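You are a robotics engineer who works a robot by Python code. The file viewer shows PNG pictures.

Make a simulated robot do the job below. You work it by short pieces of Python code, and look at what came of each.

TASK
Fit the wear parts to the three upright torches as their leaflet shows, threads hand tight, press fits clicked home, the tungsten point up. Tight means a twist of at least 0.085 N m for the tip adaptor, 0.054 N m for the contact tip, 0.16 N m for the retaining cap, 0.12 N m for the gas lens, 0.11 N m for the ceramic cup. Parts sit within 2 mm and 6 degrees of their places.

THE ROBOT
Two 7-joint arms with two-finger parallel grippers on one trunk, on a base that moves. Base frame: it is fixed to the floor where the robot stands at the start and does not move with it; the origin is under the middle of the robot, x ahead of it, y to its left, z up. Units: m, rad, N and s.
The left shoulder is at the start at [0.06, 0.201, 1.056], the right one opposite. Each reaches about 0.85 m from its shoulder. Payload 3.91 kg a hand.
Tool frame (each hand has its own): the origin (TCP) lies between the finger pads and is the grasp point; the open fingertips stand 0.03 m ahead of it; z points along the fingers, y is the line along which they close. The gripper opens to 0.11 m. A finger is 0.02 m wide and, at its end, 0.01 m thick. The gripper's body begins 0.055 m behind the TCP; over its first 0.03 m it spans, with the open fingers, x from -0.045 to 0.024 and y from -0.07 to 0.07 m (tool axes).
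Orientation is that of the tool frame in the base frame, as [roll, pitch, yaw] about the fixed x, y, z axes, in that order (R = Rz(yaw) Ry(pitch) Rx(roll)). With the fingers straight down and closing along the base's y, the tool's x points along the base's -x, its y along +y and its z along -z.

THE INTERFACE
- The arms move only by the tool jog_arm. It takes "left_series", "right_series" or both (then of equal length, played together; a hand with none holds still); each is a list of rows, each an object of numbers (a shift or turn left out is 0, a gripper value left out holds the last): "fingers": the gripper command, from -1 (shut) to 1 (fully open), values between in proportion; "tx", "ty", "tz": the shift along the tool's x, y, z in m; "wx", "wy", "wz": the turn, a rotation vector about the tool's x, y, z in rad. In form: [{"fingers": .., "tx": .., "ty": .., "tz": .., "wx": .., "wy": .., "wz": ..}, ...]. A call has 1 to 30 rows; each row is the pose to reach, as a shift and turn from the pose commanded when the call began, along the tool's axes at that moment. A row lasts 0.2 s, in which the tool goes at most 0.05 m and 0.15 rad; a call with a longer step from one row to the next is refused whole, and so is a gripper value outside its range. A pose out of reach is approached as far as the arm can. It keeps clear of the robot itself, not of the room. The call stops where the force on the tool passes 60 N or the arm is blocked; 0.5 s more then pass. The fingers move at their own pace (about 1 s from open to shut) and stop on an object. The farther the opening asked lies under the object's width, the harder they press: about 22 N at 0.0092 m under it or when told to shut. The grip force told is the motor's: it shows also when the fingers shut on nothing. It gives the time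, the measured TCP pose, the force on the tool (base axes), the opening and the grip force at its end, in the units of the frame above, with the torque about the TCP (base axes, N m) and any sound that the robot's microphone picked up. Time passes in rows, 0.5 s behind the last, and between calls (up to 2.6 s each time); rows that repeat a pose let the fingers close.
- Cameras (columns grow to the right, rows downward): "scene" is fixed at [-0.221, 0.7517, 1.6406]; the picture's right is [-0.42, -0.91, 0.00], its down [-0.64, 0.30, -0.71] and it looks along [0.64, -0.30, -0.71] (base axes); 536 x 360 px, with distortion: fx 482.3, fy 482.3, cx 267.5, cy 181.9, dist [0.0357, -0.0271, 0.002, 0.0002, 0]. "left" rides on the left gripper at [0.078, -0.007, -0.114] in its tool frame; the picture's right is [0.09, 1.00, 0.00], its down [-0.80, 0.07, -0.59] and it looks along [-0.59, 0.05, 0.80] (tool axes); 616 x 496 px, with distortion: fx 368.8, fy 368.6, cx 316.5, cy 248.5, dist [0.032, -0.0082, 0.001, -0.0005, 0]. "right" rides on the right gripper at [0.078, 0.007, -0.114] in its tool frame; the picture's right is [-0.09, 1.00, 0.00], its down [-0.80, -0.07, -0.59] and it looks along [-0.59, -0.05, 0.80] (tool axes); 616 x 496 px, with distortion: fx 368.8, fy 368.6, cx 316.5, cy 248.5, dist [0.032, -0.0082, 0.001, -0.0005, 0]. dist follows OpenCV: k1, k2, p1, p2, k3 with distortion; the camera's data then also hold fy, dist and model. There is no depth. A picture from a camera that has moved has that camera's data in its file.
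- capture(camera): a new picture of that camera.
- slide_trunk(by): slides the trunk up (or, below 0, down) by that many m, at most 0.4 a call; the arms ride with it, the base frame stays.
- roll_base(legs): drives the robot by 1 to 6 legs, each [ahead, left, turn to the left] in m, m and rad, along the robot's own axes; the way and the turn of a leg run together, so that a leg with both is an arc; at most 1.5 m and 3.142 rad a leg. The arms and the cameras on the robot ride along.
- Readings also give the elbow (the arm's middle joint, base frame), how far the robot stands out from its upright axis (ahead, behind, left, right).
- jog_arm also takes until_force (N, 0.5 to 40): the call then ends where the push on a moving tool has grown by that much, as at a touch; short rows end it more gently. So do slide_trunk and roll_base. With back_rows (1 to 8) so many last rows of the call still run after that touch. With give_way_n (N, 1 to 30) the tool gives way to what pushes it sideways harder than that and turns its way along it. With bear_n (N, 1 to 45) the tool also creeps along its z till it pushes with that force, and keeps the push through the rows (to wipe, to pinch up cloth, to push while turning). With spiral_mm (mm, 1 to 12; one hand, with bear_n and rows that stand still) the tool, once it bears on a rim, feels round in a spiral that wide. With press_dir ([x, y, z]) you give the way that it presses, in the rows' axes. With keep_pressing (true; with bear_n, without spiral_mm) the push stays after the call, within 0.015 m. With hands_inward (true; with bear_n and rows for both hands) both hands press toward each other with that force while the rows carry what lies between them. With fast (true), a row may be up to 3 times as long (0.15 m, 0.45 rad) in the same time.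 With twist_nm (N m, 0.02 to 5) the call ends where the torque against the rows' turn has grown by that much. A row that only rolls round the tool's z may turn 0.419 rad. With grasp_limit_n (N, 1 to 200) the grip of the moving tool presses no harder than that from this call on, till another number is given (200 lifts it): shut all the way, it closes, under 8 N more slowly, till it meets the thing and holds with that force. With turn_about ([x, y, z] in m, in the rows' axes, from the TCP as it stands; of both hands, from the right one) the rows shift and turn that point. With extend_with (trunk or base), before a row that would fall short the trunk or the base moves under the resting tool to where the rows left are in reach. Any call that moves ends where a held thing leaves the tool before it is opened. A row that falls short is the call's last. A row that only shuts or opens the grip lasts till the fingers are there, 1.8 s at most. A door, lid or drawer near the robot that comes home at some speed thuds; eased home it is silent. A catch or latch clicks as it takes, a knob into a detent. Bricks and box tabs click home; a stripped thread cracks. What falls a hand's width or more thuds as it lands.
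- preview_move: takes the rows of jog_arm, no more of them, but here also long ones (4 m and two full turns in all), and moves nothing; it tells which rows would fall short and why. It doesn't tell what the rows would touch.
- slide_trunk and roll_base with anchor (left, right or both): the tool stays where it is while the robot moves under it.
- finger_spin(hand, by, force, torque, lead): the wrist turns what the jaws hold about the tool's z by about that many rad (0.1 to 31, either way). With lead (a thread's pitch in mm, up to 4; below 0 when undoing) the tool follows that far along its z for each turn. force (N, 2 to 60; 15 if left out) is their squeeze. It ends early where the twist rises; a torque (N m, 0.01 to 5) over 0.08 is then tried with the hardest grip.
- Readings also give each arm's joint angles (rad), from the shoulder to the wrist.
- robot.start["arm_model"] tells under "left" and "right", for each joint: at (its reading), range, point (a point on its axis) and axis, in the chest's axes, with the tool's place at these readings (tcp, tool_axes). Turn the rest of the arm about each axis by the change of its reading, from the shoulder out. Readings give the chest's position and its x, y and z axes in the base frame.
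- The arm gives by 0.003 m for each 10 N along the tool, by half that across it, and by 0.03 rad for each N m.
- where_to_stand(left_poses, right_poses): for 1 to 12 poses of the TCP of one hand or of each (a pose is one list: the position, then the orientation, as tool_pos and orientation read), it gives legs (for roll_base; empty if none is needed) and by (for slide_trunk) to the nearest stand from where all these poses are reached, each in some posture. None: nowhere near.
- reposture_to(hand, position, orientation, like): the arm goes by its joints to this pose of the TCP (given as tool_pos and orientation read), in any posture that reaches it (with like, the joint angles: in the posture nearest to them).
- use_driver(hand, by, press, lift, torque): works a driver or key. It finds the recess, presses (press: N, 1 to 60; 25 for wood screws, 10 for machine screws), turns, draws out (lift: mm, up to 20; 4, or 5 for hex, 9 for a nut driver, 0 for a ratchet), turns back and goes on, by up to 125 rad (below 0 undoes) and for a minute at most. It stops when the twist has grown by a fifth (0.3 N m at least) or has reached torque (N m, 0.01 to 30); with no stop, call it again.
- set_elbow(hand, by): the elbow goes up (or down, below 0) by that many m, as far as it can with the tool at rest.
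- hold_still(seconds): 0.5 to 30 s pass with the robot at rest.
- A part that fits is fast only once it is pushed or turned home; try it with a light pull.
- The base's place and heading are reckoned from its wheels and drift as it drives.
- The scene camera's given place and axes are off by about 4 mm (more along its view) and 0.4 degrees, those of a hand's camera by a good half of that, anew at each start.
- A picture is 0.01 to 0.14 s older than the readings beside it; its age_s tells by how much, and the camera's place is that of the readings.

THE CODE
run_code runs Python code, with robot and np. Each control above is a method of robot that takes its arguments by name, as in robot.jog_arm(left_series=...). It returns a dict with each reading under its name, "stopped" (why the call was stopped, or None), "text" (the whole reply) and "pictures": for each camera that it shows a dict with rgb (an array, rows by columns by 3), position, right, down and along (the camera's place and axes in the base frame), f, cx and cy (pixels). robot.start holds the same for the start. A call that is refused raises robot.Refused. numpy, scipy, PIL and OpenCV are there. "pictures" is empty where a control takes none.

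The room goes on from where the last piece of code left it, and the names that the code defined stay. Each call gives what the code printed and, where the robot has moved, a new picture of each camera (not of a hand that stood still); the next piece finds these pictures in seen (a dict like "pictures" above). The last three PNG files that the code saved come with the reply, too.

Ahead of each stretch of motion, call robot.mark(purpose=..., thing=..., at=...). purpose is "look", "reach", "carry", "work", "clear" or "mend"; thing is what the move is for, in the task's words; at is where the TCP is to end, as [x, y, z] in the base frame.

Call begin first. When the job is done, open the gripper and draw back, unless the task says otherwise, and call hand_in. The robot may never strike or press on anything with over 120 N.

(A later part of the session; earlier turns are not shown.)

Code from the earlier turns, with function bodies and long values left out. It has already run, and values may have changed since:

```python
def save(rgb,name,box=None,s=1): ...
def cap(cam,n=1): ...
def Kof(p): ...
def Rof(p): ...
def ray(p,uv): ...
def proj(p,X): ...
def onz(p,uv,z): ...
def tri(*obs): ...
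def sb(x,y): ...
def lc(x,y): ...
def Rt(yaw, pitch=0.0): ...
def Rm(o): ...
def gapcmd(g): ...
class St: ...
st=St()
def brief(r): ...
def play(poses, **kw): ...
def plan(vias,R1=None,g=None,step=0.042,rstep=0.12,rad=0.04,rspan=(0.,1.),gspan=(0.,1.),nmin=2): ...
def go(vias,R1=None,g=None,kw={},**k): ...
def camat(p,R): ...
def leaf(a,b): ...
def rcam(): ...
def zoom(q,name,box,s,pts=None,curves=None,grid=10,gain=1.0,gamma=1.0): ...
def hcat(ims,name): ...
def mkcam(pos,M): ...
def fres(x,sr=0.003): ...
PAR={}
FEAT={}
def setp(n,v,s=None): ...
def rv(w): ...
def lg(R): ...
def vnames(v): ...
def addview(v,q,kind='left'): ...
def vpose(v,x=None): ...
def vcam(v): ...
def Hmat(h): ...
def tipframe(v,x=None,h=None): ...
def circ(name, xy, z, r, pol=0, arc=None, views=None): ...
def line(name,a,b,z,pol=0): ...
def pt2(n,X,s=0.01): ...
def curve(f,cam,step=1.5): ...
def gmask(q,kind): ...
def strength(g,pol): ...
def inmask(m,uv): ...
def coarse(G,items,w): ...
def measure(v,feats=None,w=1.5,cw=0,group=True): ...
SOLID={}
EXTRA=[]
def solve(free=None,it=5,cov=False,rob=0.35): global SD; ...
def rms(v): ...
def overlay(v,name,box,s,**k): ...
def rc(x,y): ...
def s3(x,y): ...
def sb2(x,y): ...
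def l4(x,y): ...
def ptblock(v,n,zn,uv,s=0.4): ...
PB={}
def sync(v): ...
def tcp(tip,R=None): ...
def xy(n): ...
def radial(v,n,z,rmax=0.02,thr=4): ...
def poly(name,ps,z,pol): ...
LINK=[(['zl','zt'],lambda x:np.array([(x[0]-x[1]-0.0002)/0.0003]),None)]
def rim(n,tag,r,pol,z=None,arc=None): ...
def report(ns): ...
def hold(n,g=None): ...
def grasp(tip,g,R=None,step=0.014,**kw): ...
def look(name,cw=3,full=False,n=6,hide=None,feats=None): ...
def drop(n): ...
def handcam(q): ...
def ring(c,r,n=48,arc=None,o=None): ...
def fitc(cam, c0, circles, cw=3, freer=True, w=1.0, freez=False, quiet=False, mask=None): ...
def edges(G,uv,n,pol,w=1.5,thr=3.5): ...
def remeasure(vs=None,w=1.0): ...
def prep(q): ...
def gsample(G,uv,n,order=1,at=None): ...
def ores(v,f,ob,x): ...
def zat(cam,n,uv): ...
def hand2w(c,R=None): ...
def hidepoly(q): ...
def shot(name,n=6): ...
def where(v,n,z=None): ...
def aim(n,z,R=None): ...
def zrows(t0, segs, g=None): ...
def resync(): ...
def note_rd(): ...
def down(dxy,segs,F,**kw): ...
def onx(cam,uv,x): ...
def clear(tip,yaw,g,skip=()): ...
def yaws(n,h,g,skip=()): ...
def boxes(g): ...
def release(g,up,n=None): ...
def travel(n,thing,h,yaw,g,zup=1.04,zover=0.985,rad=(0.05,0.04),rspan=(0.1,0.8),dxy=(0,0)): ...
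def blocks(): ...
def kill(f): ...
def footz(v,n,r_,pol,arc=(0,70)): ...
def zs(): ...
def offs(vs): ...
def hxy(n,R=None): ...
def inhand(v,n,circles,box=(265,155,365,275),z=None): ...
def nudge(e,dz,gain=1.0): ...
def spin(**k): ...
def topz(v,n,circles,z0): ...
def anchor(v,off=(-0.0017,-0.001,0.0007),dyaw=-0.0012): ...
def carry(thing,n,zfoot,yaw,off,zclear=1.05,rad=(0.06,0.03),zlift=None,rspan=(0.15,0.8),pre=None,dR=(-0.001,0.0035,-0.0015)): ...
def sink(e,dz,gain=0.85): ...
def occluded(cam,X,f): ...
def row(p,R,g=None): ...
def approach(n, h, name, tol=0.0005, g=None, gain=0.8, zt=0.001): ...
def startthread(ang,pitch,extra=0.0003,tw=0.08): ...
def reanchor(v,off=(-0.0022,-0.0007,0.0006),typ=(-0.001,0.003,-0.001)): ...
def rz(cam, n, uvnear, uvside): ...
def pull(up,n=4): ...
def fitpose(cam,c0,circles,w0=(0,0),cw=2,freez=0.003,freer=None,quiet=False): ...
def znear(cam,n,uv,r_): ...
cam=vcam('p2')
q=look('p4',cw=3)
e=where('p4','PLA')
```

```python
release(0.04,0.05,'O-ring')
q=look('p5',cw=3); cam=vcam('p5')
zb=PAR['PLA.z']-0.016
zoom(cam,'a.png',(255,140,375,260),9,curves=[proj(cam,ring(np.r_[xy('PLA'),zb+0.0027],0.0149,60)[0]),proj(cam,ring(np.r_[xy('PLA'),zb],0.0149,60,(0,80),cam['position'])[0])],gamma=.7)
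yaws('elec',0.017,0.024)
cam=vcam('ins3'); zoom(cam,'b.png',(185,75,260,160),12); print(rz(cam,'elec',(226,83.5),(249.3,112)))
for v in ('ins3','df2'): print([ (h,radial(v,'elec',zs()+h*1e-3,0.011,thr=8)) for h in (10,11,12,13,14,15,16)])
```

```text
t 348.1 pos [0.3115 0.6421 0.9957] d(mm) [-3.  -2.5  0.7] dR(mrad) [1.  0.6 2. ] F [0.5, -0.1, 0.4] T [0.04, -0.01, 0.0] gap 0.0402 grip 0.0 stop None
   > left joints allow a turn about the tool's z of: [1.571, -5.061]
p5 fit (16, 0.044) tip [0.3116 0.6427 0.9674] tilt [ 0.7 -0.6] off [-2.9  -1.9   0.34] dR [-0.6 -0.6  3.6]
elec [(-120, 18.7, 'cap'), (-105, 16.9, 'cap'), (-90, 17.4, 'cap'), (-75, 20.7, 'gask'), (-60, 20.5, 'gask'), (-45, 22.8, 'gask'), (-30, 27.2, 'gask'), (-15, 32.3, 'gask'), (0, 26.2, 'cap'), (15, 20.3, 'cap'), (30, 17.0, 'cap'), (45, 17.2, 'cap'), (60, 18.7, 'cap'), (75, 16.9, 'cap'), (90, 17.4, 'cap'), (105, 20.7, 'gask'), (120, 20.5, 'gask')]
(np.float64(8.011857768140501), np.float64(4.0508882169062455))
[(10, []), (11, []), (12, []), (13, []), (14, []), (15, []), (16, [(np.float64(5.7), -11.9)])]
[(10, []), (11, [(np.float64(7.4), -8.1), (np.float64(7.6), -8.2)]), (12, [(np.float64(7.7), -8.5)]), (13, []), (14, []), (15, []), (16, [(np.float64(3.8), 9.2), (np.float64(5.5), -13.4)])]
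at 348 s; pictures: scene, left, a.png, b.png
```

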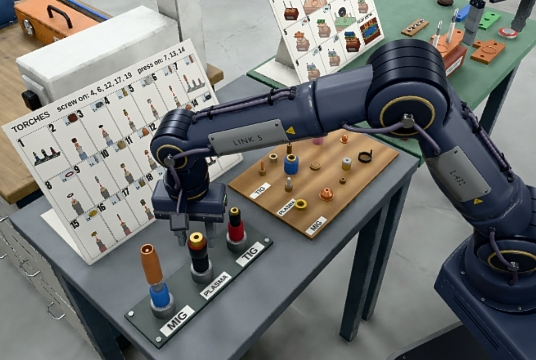

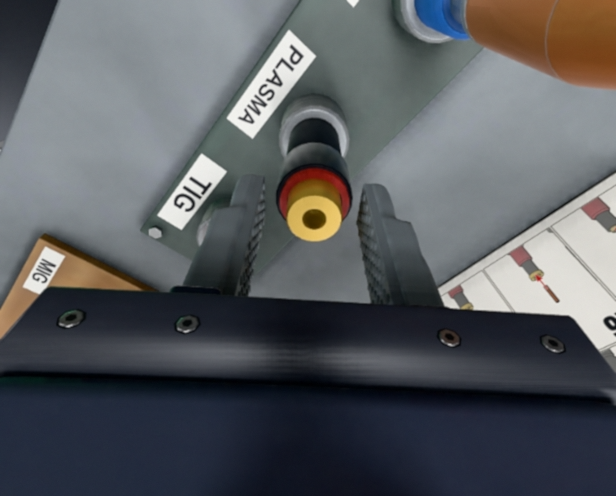

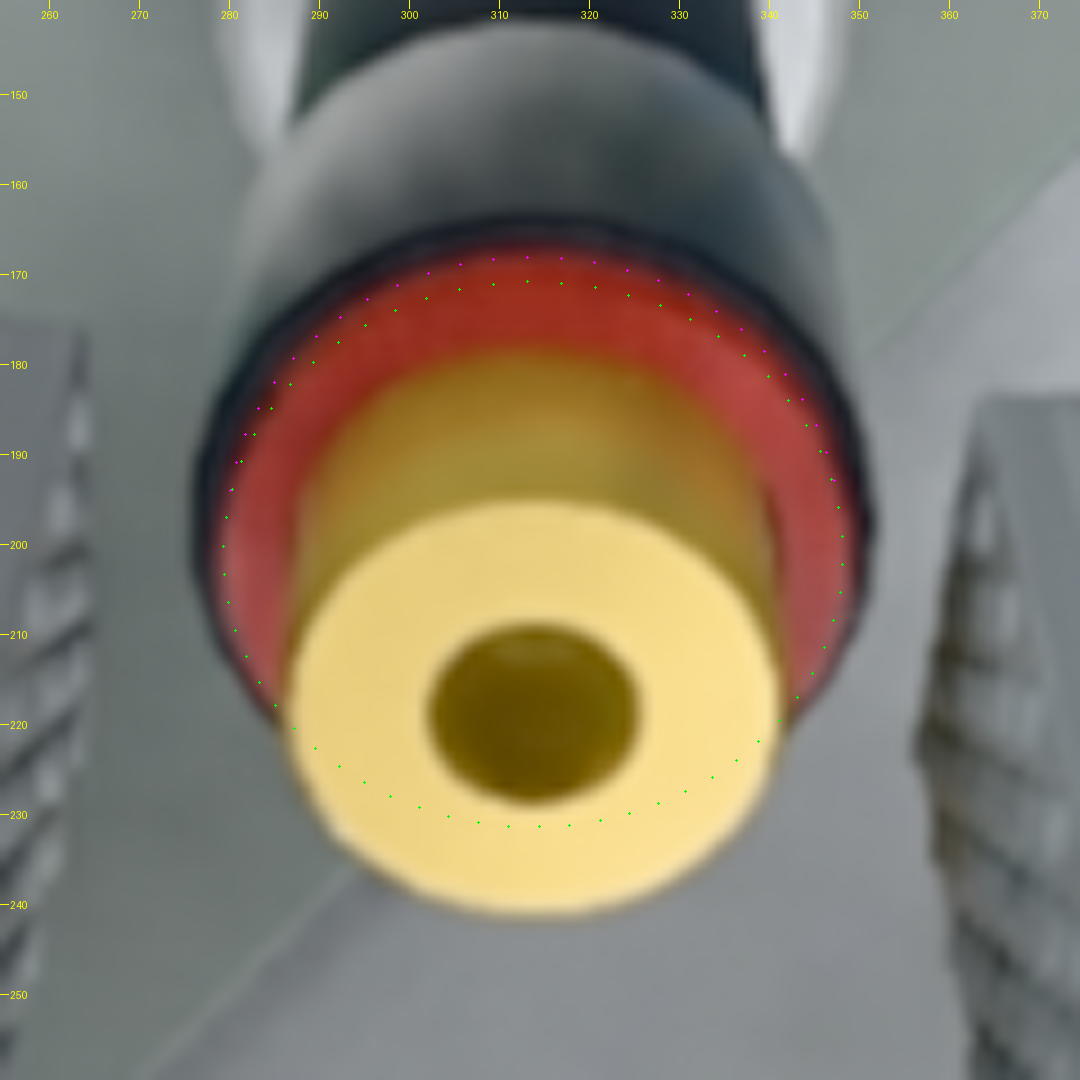

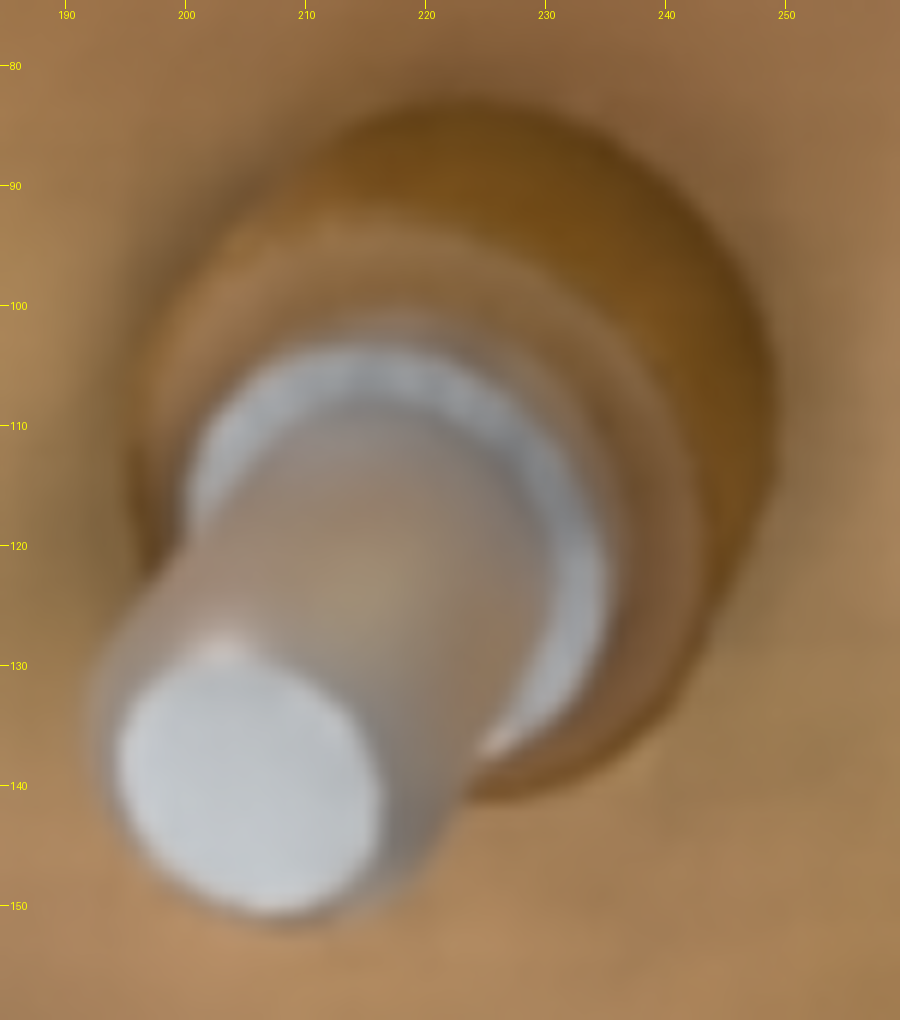

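```python
st.off=np.array([-0.0022,-0.0012,0.0])
r=travel('elec','electrode',0.042,-30,0.024,zup=1.025,zover=0.99,rad=(0.035,0.05))
q=look('el1',cw=5,full=True); report(['elec','gask','shield']); print(tipframe('el1')[0][:2]-xy('elec'))
e=approach('elec',0.0187,'el2')
overlay('el2','b.png',(260,140,365,250),10)
```

```text
t 351.1 pos [0.4425 0.3921 0.9381] d(mm) [-5.5 -2.8 -0.5] dR(mrad) [ 4.  -2.3  3. ] F [0.6, -0.1, 0.5] T [0.0, 0.02, -0.01] gap 0.0239 grip 0.1 stop None
   > left joints allow a turn about the tool's z of: [2.618, -4.538]
el1 fit (14, 0.053) tip [0.4431 0.3926 0.9105] tilt [2.2 4.7] off [-4.9  -2.26 -0.03] dR [ 4.7 -2.3  3.4]
elec [0.4457 0.3937] h 35.42 {'ro': np.float64(3.15)} {}
gask [0.39   0.3928] h 8.41 {'ri': np.float64(7.72), 'ro': np.float64(13.03)} {}
shield [0.3926 0.3271] h 19.42 {'ri': np.float64(2.95)} {}
[-0.0027 -0.0011]
t 352.2 pos [0.4469 0.3949 0.9169] d(mm) [-3.6 -0.9  0.9] dR(mrad) [ 4.  -2.3  3. ] F [-0.5, 0.1, -0.4] T [-0.01, -0.01, -0.03] gap 0.0239 grip 0.0 stop None
   > left joints allow a turn about the tool's z of: [2.618, -4.538]
el2 fit (12, 0.057) tip [0.4471 0.3937 0.8885] tilt [2.3 4.1] off [-3.45 -2.04  0.54] dR [ 4.1 -2.3  3.1]
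  off by [1.44 0.21 0.57]
at 352 s; pictures: scene, left, b.png
```

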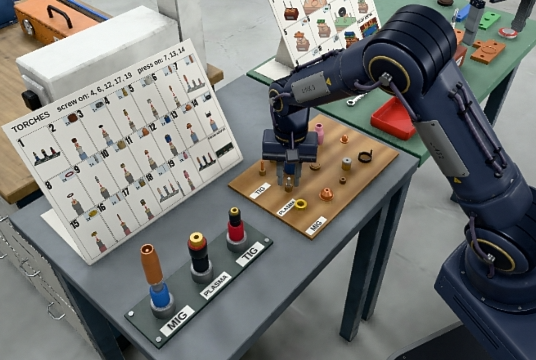

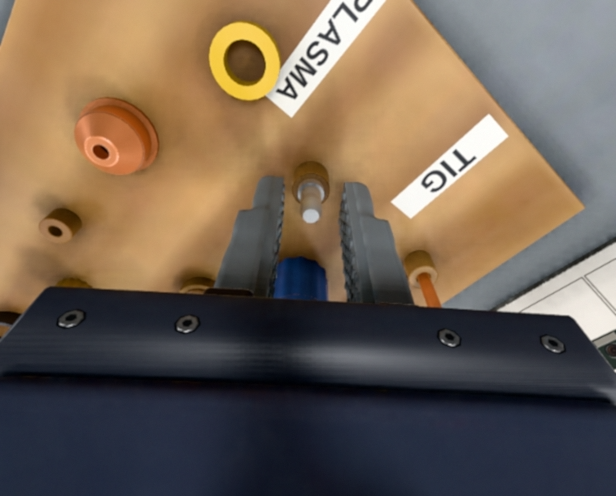

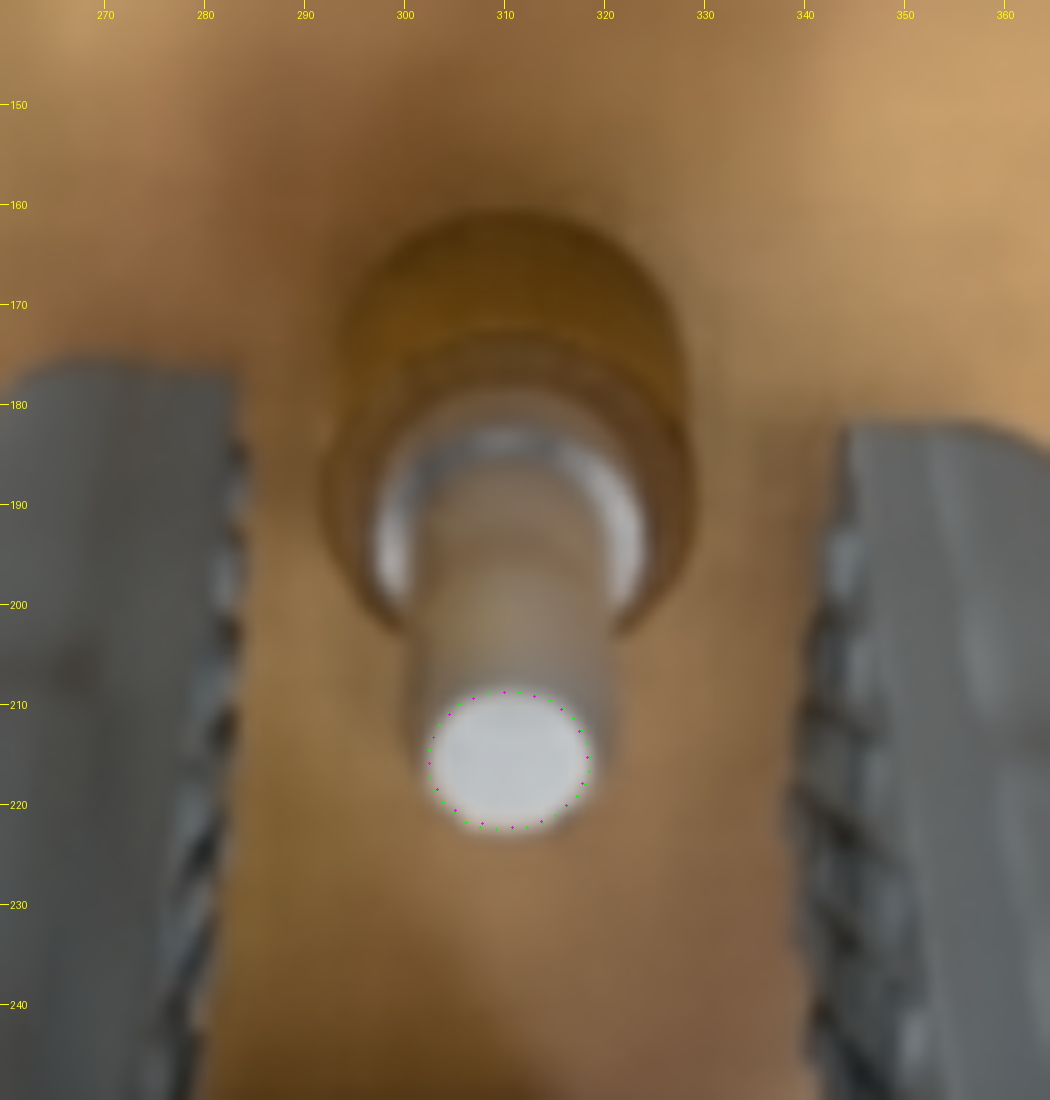

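```python
cam=vcam('el2'); print('collar top',rz(cam,'elec',(310.3,182),(323.8,194)),'collar foot',rz(cam,'elec',(310.3,178.3),(323.8,194)),'stand',rz(cam,'elec',(310.3,172.5),(329.3,188)),'body',rz(cam,'elec',(310.3,186),(321.2,208)))
t=st.p-np.r_[e[:2]*0.75,0.0005]; r=play([(t,st.R,None),(t,st.R,0.0)])
drop('elec'); q=look('el3',cw=3); p,R=tipframe('el3'); print('tip over tray',p[2]-zs())
ELE=[(0,0.00315,1,None)]
c=inhand('el3','elec',ELE,box=(270,150,360,250))
```

```text
collar top (np.float64(5.855790559554801), np.float64(16.686290478886146)) collar foot (np.float64(5.855790559554801), np.float64(13.079823209072527)) stand (np.float64(8.468415157315414), np.float64(12.824352511131899)) body (np.float64(4.452893381929695), np.float64(17.661308250435546))
t 353.1 pos [0.4463 0.3931 0.915 ] d(mm) [-3.2 -2.5 -0.5] dR(mrad) [ 2.2 -1.3  3. ] F [-0.3, -0.8, 0.0] T [-0.04, 0.02, 0.01] gap 0.0074 grip 22.1 stop None
   > left joints allow a turn about the tool's z of: [2.618, -4.538]
el3 fit (12, 0.054) tip [0.4464 0.3937 0.8875] tilt [0.8 2.8] off [-3.09 -1.91 -0.02] dR [ 2.8 -0.8  2.6]
tip over tray 0.018212805190732984
  expected [-0.55 -0.27 16.51]
  circle at [-0.7   0.08 16.51] r [3.31] n [25] med mm 0.037
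at 353 s; pictures: scene, left, a.png
```

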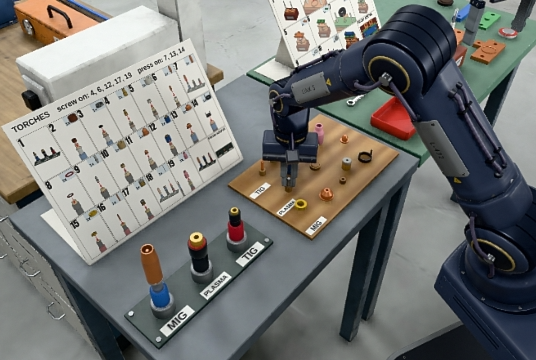

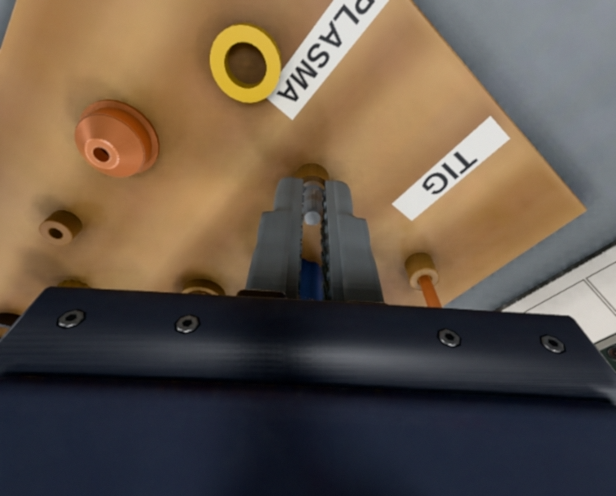

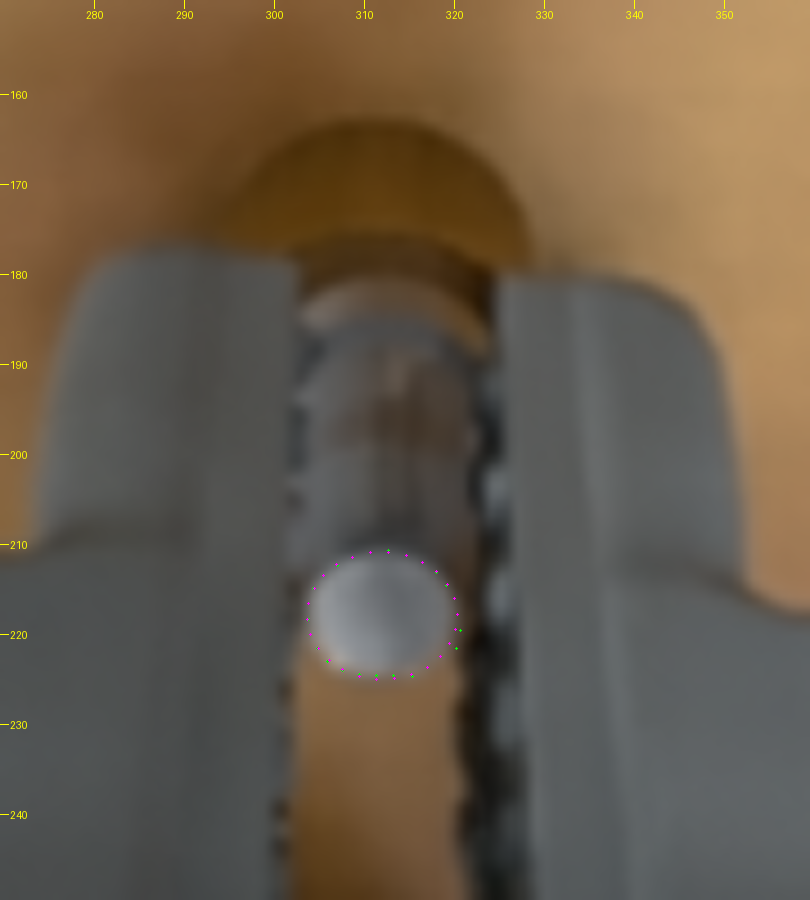

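```python
st.held=(np.array([-0.00062,0.0001,-0.0182]),[(0,0.013,0.0045),(0.013,0.017,0.006),(0.017,0.035,0.0045)])
r=carry('electrode','PLA',PAR['PLA.z']+0.007,-30,(-2.8,-2.0,0.8),zclear=1.04,zlift=1.03,rad=(0.05,0.025),dR=(0.001,-0.002,0.003))
q=look('p6',cw=4,full=True); e=where('p6','PLA')
hcam=handcam(q); c,rs=fitc(hcam,[-0.0006,0,0.0165],ELE); b=st.held[0]
cam=vcam('p6'); zoom(cam,'b.png',(270,135,360,235),11,curves=[proj(cam,ring(np.r_[xy('PLA'),PAR['PLA.z']],0.0048)[0]),proj(hcam,ring(b,0.0042,24)[0]),proj(hcam,ring(b+[0,0,.013],0.0058,24)[0])])
```

```text
t 356.4 pos [0.3127 0.6408 1.0339] d(mm) [-3.3 -3.8 -0.5] dR(mrad) [ 4.  -2.3  3. ] F [-0.2, -0.5, -0.2] T [0.03, -0.02, 0.01] gap 0.0074 grip 22.3 stop None
   > left joints allow a turn about the tool's z of: [1.571, -5.061]
p6 fit (19, 0.039) tip [0.313  0.6412 1.0057] tilt [1.7 4.5] off [-3.01 -3.4  -0.72] dR [ 4.5 -1.7  3.7]
  part foot from PLA [-0.22 -1.34  5.5 ]
  circle at [-0.79  0.06 16.5 ] r [3.26] n [25] med mm 0.036
at 356 s; pictures: scene, left, b.png
```

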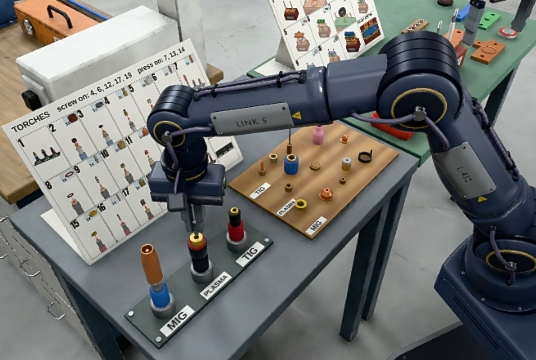

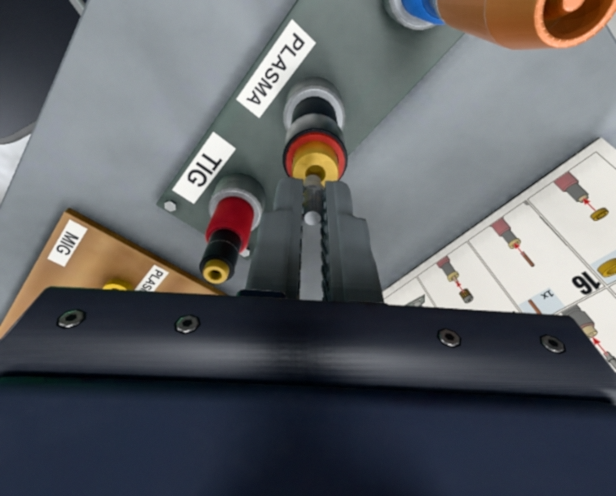

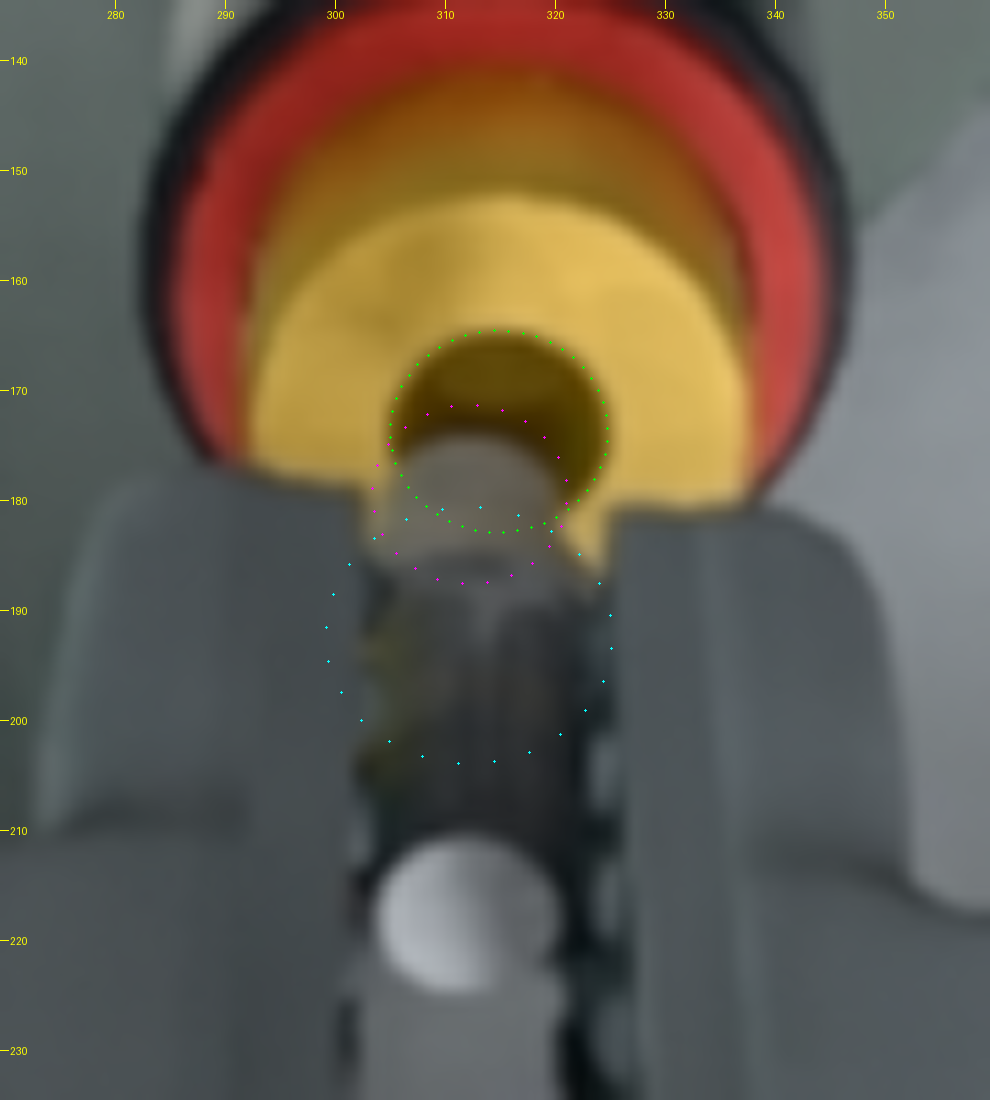

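```python
st.held=(np.array([-0.00068,0.0001,-0.016]),[(0,0.011,0.0045),(0.011,0.015,0.006),(0.015,0.033,0.0045)])
e=where('p6','PLA'); r=sink(e,e[2]-0.0023,gain=0.7)
q=look('p7',cw=3); e=where('p7','PLA')
zoom(vcam('p7'),'b.png',(270,135,360,235),8)
```

```text
part foot from PLA [-0.28 -1.32  7.7 ]
t 357.7 pos [0.3134 0.6434 1.0292] d(mm) [-2.8 -2.1  0.2] dR(mrad) [ 2.2 -1.3  3. ] F [0.0, 0.3, 0.6] T [0.02, -0.02, 0.01] gap 0.0074 grip 22.4 stop None
   > left joints allow a turn about the tool's z of: [1.571, -5.061]
p7 fit (18, 0.039) tip [0.3133 0.6432 1.0009] tilt [1.3 3.9] off [-2.92 -2.35 -0.14] dR [ 3.9 -1.3  3.4]
  part foot from PLA [0.   0.65 2.88]
at 358 s; pictures: scene, left, b.png
```

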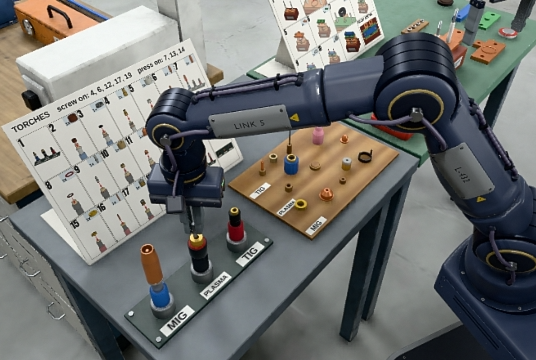

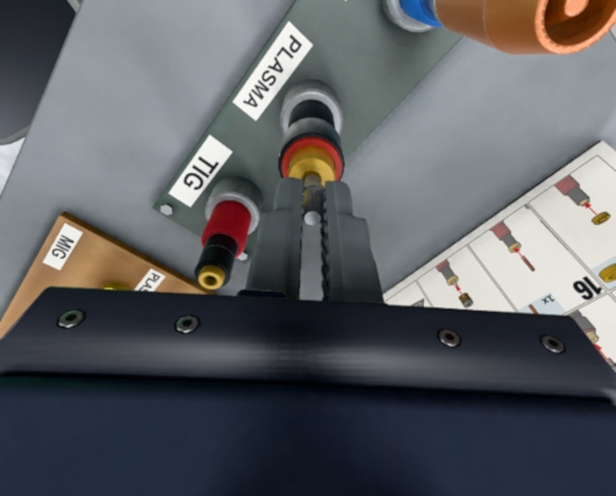

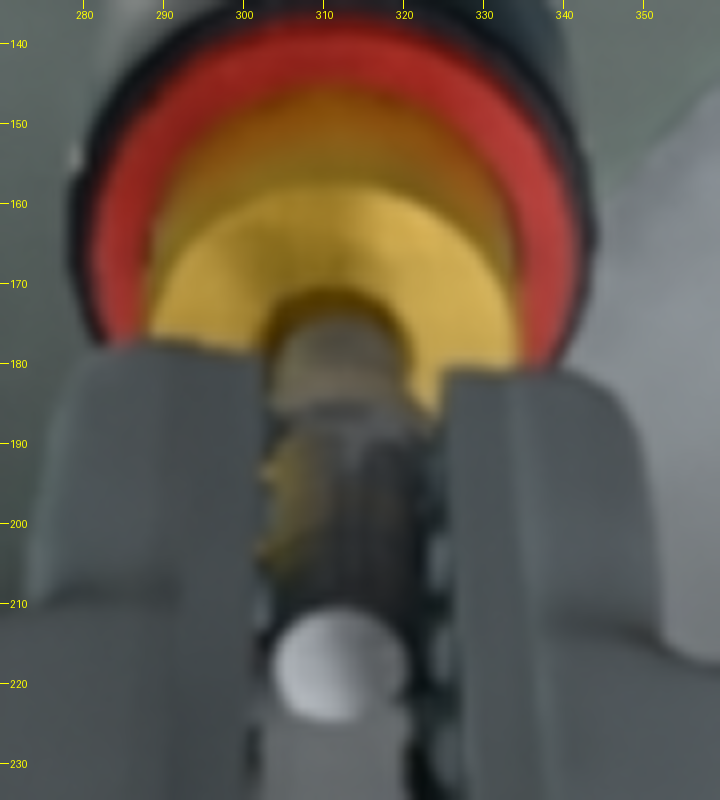

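```python
r=down([0,-0.001],[(0.0006,.001),(0.005,.001),(0.006,.003),(0.006,.001)],4.5)
q=look('p8',cw=3); e=where('p8','PLA'); c,rs=fitc(handcam(q),[-0.0006,0,0.0165],ELE)
zoom(vcam('p8'),'b.png',(270,135,360,235),8)
```

```text
t 360.9 pos [0.313  0.6428 1.0155] d(mm) [ -3.2  -2.7 -13.5] dR(mrad) [3.2 0.4 3. ] F [-0.4, -0.5, 0.6] T [0.0, -0.01, 0.04] gap 0.0074 grip 22.2 stop stopped in row 14 (left hand): the force on the tool changed by as much as was asked; the commanded pose now lies on the row's line, as far along as the tool got
   > left joints allow a turn about the tool's z of: [1.571, -5.061]
   > stopped in row 14 (left hand): the force on the tool changed by as much as was asked; the commanded pose now lies on the row's line, as far along as the tool got
p8 fit (14, 0.03) tip [0.3134 0.643  0.9876] tilt [-0.   3.8] off [-2.77 -1.51  0.29] dR [3.8 0.  3.6]
  part foot from PLA [  0.13   0.49 -10.39]
  circle at [-0.78 -0.   16.5 ] r [3.27] n [26] med mm 0.084
at 361 s; pictures: scene, left, b.png
```

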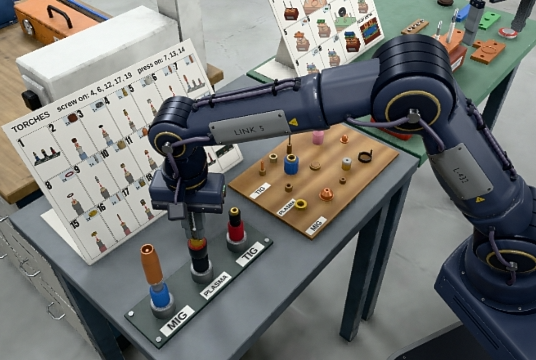

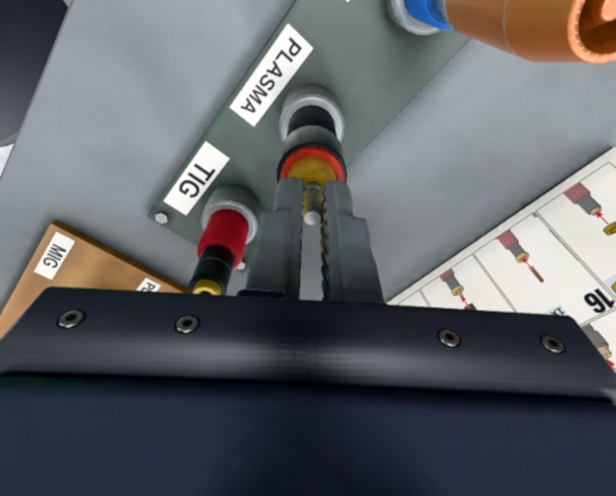

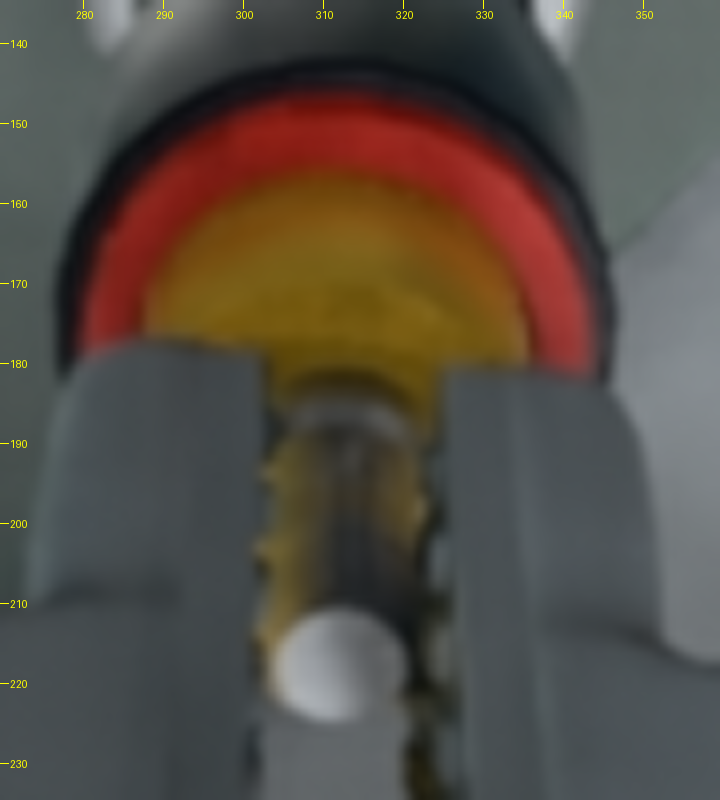

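```python
PLATOP=1.0045
SOLID['PLA']=lambda:(PAR['PLA.x'],PAR['PLA.y'],[(0.87,0.895,0.023),(0.895,PAR['PLA.z'],0.017),(PAR['PLA.z'],PLATOP,0.009)])
FEAT['PLA_i']['on']=False
for n,h,g in (('swirl',0.005,0.03),('pnoz',0.004,0.032),('cap',0.012,0.05),('shield',0.002,0.044),('guide',0.002,0.05)): yaws(n,h+0.0007,g)
hcat([zoom(vcam('or2'),None,(170,75,255,160),8),zoom(vcam('nz2'),None,(135,190,200,255),10)],'a.png')
```

```text
swirl [(-120, 1.6, 'tung'), (-105, 1.6, 'tung'), (-90, 2.1, 'tung'), (-75, 2.8, 'tung'), (-60, 1.6, 'tung'), (-45, 1.6, 'tung'), (-30, 1.6, 'tung'), (-15, 1.6, 'tung'), (0, 1.6, 'tung'), (15, 1.6, 'tung'), (30, 1.6, 'tung'), (45, 1.9, 'tung'), (60, 10.8, 'tung'), (75, 7.9, 'cap'), (90, 3.3, 'cap'), (105, 3.8, 'cap'), (120, 4.7, 'cap')]
pnoz [(-120, 34.1, 'guide'), (-105, 32.5, 'guide'), (-90, 33.7, 'guide'), (-75, 29.6, 'cup'), (-60, 23.2, 'cup'), (-45, 20.2, 'cup'), (-30, 21.5, 'cup'), (-15, 21.4, 'cup'), (0, 20.3, 'cup'), (15, 23.4, 'cup'), (30, 29.9, 'cup'), (45, 35.4, 'cup'), (60, 34.1, 'guide'), (75, 32.5, 'guide'), (90, 33.7, 'guide'), (105, 29.6, 'cup'), (120, 23.2, 'cup')]
cap [(-120, 8.6, 'tung'), (-105, 8.6, 'tung'), (-90, 8.6, 'tung'), (-75, 6.9, 'swirl'), (-60, 7.8, 'swirl'), (-45, 6.9, 'swirl'), (-30, 12.3, 'swirl'), (-15, 17.9, 'tung'), (0, 14.2, 'tung'), (15, 9.1, 'tung'), (30, 8.6, 'tung'), (45, 8.6, 'tung'), (60, 8.6, 'tung'), (75, 8.6, 'tung'), (90, 8.6, 'tung'), (105, 6.9, 'swirl'), (120, 7.8, 'swirl')]
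shield [(-120, 33.2, 'gask'), (-105, 40.4, 'gask'), (-90, 46.5, 'gask'), (-75, 42.2, 'gask'), (-60, 35.7, 'gask'), (-45, 27.7, 'gask'), (-30, 21.5, 'gask'), (-15, 18.9, 'gask'), (0, 20.2, 'gask'), (15, 19.0, 'gask'), (30, 20.3, 'gask'), (45, 25.5, 'gask'), (60, 33.2, 'gask'), (75, 40.4, 'gask'), (90, 46.5, 'gask'), (105, 42.2, 'gask'), (120, 35.7, 'gask')]
guide [(-120, 23.9, 'lens'), (-105, 27.4, 'pnoz'), (-90, 28.0, 'pnoz'), (-75, 27.5, 'pnoz'), (-60, 28.0, 'pnoz'), (-45, 23.8, 'lens'), (-30, 13.8, 'lens'), (-15, 6.1, 'lens'), (0, 5.9, 'lens'), (15, 5.8, 'lens'), (30, 6.2, 'lens'), (45, 14.0, 'lens'), (60, 23.9, 'lens'), (75, 27.4, 'pnoz'), (90, 28.0, 'pnoz'), (105, 27.5, 'pnoz'), (120, 28.0, 'pnoz')]
at 361 s; pictures: a.png
```

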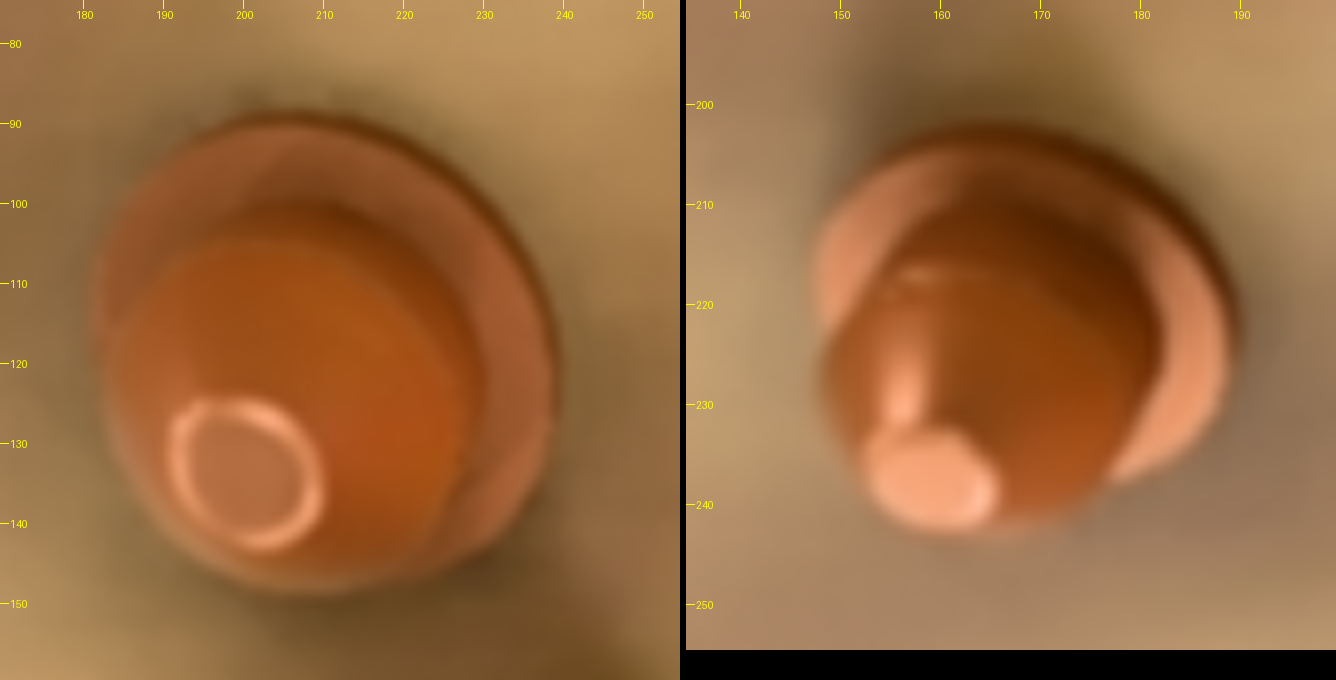

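```python
print(clear([*xy('swirl'),zs()+0.005],62,0.03,('swirl',)))
release(0.022,0.05,'electrode')
st.off=np.array([-0.0035,-0.0018,0.0002])
r=travel('swirl','swirl ring',0.03,62,0.031,zup=1.05,zover=1.02,rad=(0.03,0.05),rspan=(0.12,0.72))
q=look('sw1',cw=5,full=True); report(['swirl','collet','tung','wst']); print(tipframe('sw1')[0][:2]-xy('swirl'))
overlay('sw1','a.png',(0,0,616,300),2.6)
```

```text
(11.9, 'tung')
t 361.8 pos [0.3128 0.6427 1.015 ] d(mm) [-3.4 -1.8 -0.3] dR(mrad) [1.  0.6 2. ] F [0.7, 0.0, -0.4] T [0.04, 0.0, 0.04] gap 0.0218 grip 0.2 stop None
   > left joints allow a turn about the tool's z of: [1.571, -5.061]
t 367.1 pos [0.5491 0.3842 0.928 ] d(mm) [-1.9 -1.   1.7] dR(mrad) [ 0.1 -4.1  0.5] F [0.1, -0.8, 0.5] T [0.0, -0.01, -0.01] gap 0.0306 grip 0.1 stop None
   > left joints allow a turn about the tool's z of: [4.189, -2.793]
sw1 fit (10, 0.072) tip [0.5487 0.3835 0.8988] tilt [3.5 0.9] off [-2.26 -1.7   0.44] dR [ 0.9 -3.5 -0.1]
swirl [0.5475 0.3834] h 14.45 {'ri': np.float64(5.93), 'ro': np.float64(9.48)} {}
collet [0.5168 0.4257] h 40.33 {'ri': np.float64(1.74), 'ro': np.float64(2.95)} {}
tung [0.5578 0.3357] h 85.08 {} {}
wst [0.557  0.3365] h 26.1 {'ro': np.float64(5.8)} {}
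[0.0012 0.0001]
at 367 s; pictures: scene, left, a.png
```

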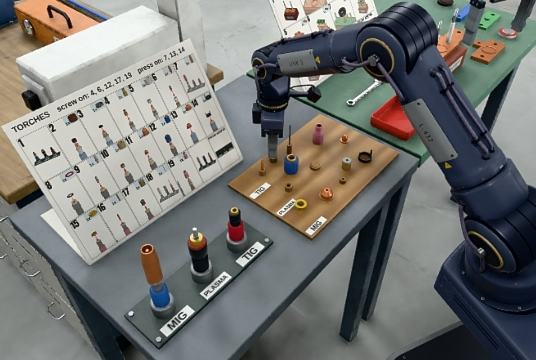

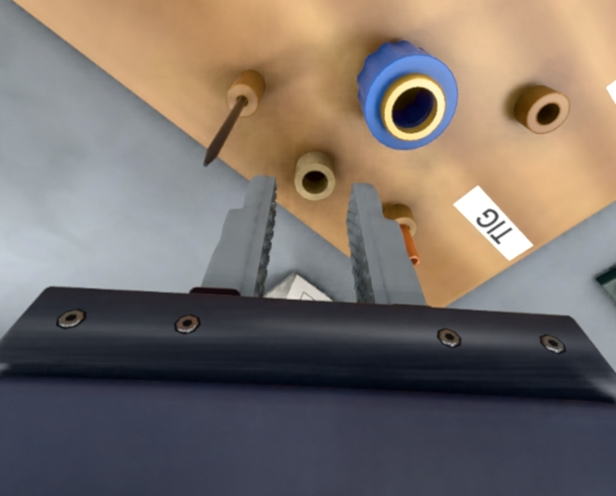

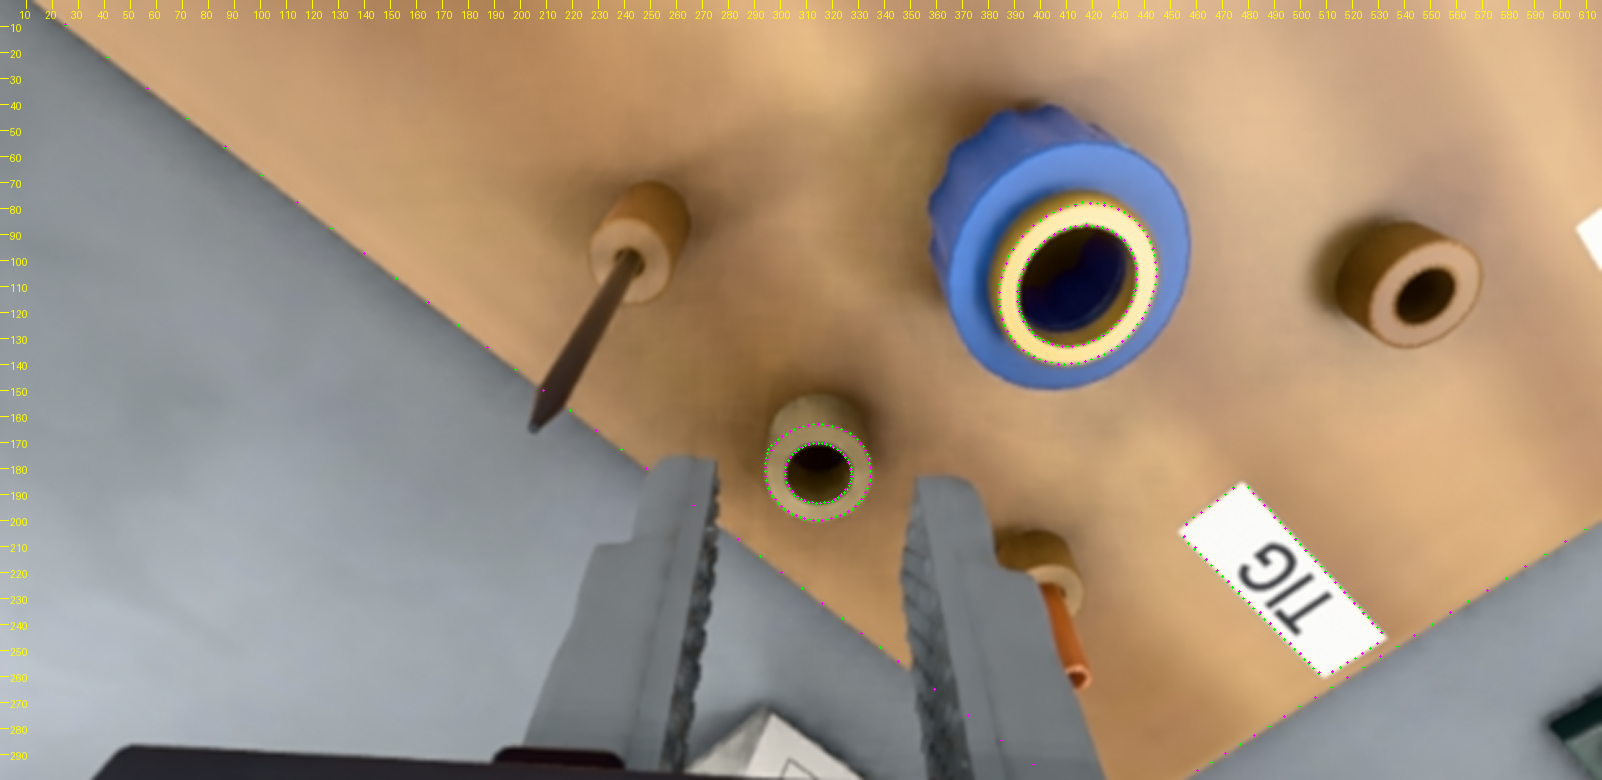

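```python
PB[('tung','sw1')]=ptblock('sw1','tung','tung.z',(204.7,165.7),0.6); PB[('tung','sp2')]=ptblock('sp2','tung','tung.z',(403.5,259.5),0.7); EXTRA[:]=list(PB.values())+LINK
def take(n,thing,h,g,v,circles,gain=0.75,box=(265,155,365,255)):
    p,_=tipframe(v); want=np.r_[hxy(n),zs()+h]; d=want-p; d[:2]*=gain; t=st.p+d
    robot.mark(purpose='reach',thing=thing,at=t.tolist())
    ps=plan([t+[0,0,-d[2]*0.6],t],rad=0.004,step=0.012,nmin=3)+[(t,st.R,None),(t,st.R,g)]
    play(ps); drop(n); look(v+'g',cw=3); p,R=tipframe(v+'g'); print('tip over tray',p[2]-zs())
    fitc(vcam(v),[*xy(n),PAR[n+'.z']],circles)
    return inhand(v+'g',n,circles,box=box),p[2]-zs()
SWI=[(0,0.0059,-1,None),(0,0.0095,1,None)]
c,h=take('swirl','swirl ring',0.005,0.011,'sw1',SWI)
```

```text
t 369.0 pos [0.5477 0.3823 0.9025] d(mm) [-2.5 -2.8  0.7] dR(mrad) [ 0.1 -4.1  0.5] F [-0.3, -0.5, 0.4] T [0.0, 0.02, 0.02] gap 0.0182 grip 16.9 stop None
   > left joints allow a turn about the tool's z of: [4.189, -2.793]
sw1g fit (8, 0.064) tip [0.5483 0.3825 0.8736] tilt [3.  0.2] off [-1.87 -2.57 -0.2 ] dR [ 0.2 -3.  -0.3]
tip over tray 0.004360942628550357
  circle at [547.47 383.43 883.  ] r [5.96 9.5 ] n [47, 72] med mm 0.037
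  expected [0.44 1.15 9.39]
  circle at [0.49 0.14 9.39] r [6.   9.42] n [48, 50] med mm 0.049
at 369 s; pictures: scene, left, a.png
```

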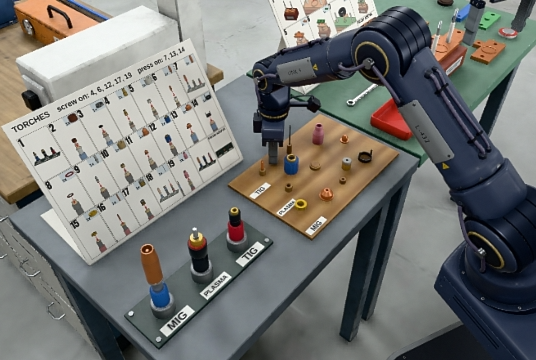

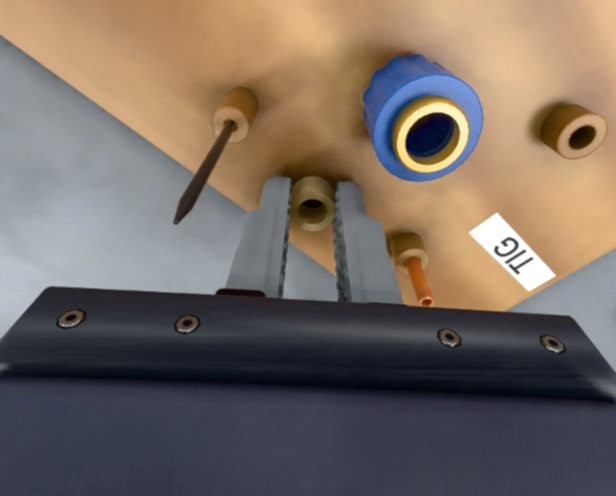

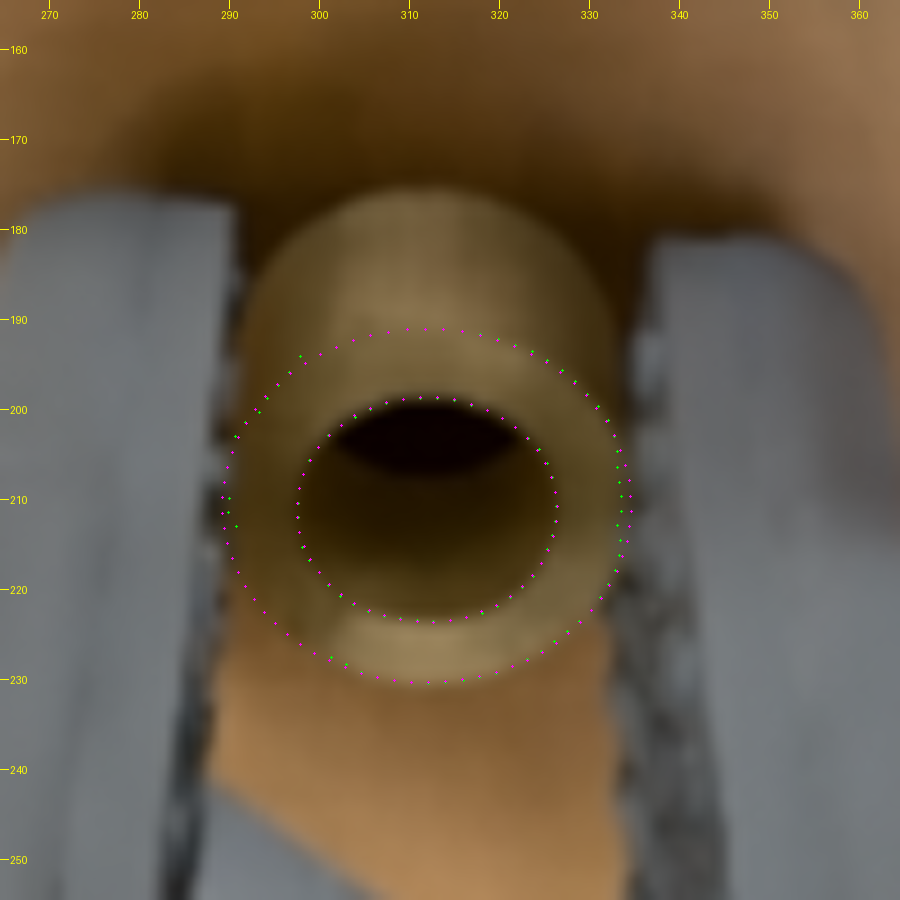

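```python
st.held=(np.array([0.00047,0.00014,-h]),[(0,0.0138,0.0095)])
r=carry('swirl ring','PLA',1.0041+0.011,45,(-2.8,-2.6,0.3),zclear=1.06,zlift=1.04,rad=(0.05,0.025),dR=(0.002,-0.002,0.001),rspan=(0.25,0.8))
q=look('p9',cw=4,full=True); e=where('p9','PLA')
hcam=handcam(q); c,rs=fitc(hcam,[0.0005,0,0.0094],SWI)
cam=vcam('p9'); zoom(cam,'b.png',(265,125,365,240),10,curves=[proj(cam,ring(np.r_[xy('PLA'),1.0041],0.00315,24)[0]),proj(cam,ring(np.r_[xy('PLA'),PAR['PLA.z']+0.0036],0.0057,32)[0])])
```

```text
t 372.6 pos [0.3113 0.643  1.0482] d(mm) [-4.  -2.2  1. ] dR(mrad) [6.8 2.5 2.2] F [0.1, -0.7, -0.2] T [0.02, -0.01, -0.02] gap 0.018 grip 15.9 stop None
   > left joints allow a turn about the tool's z of: [2.967, -3.84]
p9 fit (14, 0.071) tip [0.3114 0.6432 1.0187] tilt [-1.8  6.3] off [-3.88 -1.98 -0.47] dR [6.3 1.8 0.8]
  part foot from PLA [-1.09  0.66 32.37]
  circle at [0.4  0.14 9.4 ] r [6.04 9.38] n [35, 31] med mm 0.056
at 373 s; pictures: scene, left, b.png
```

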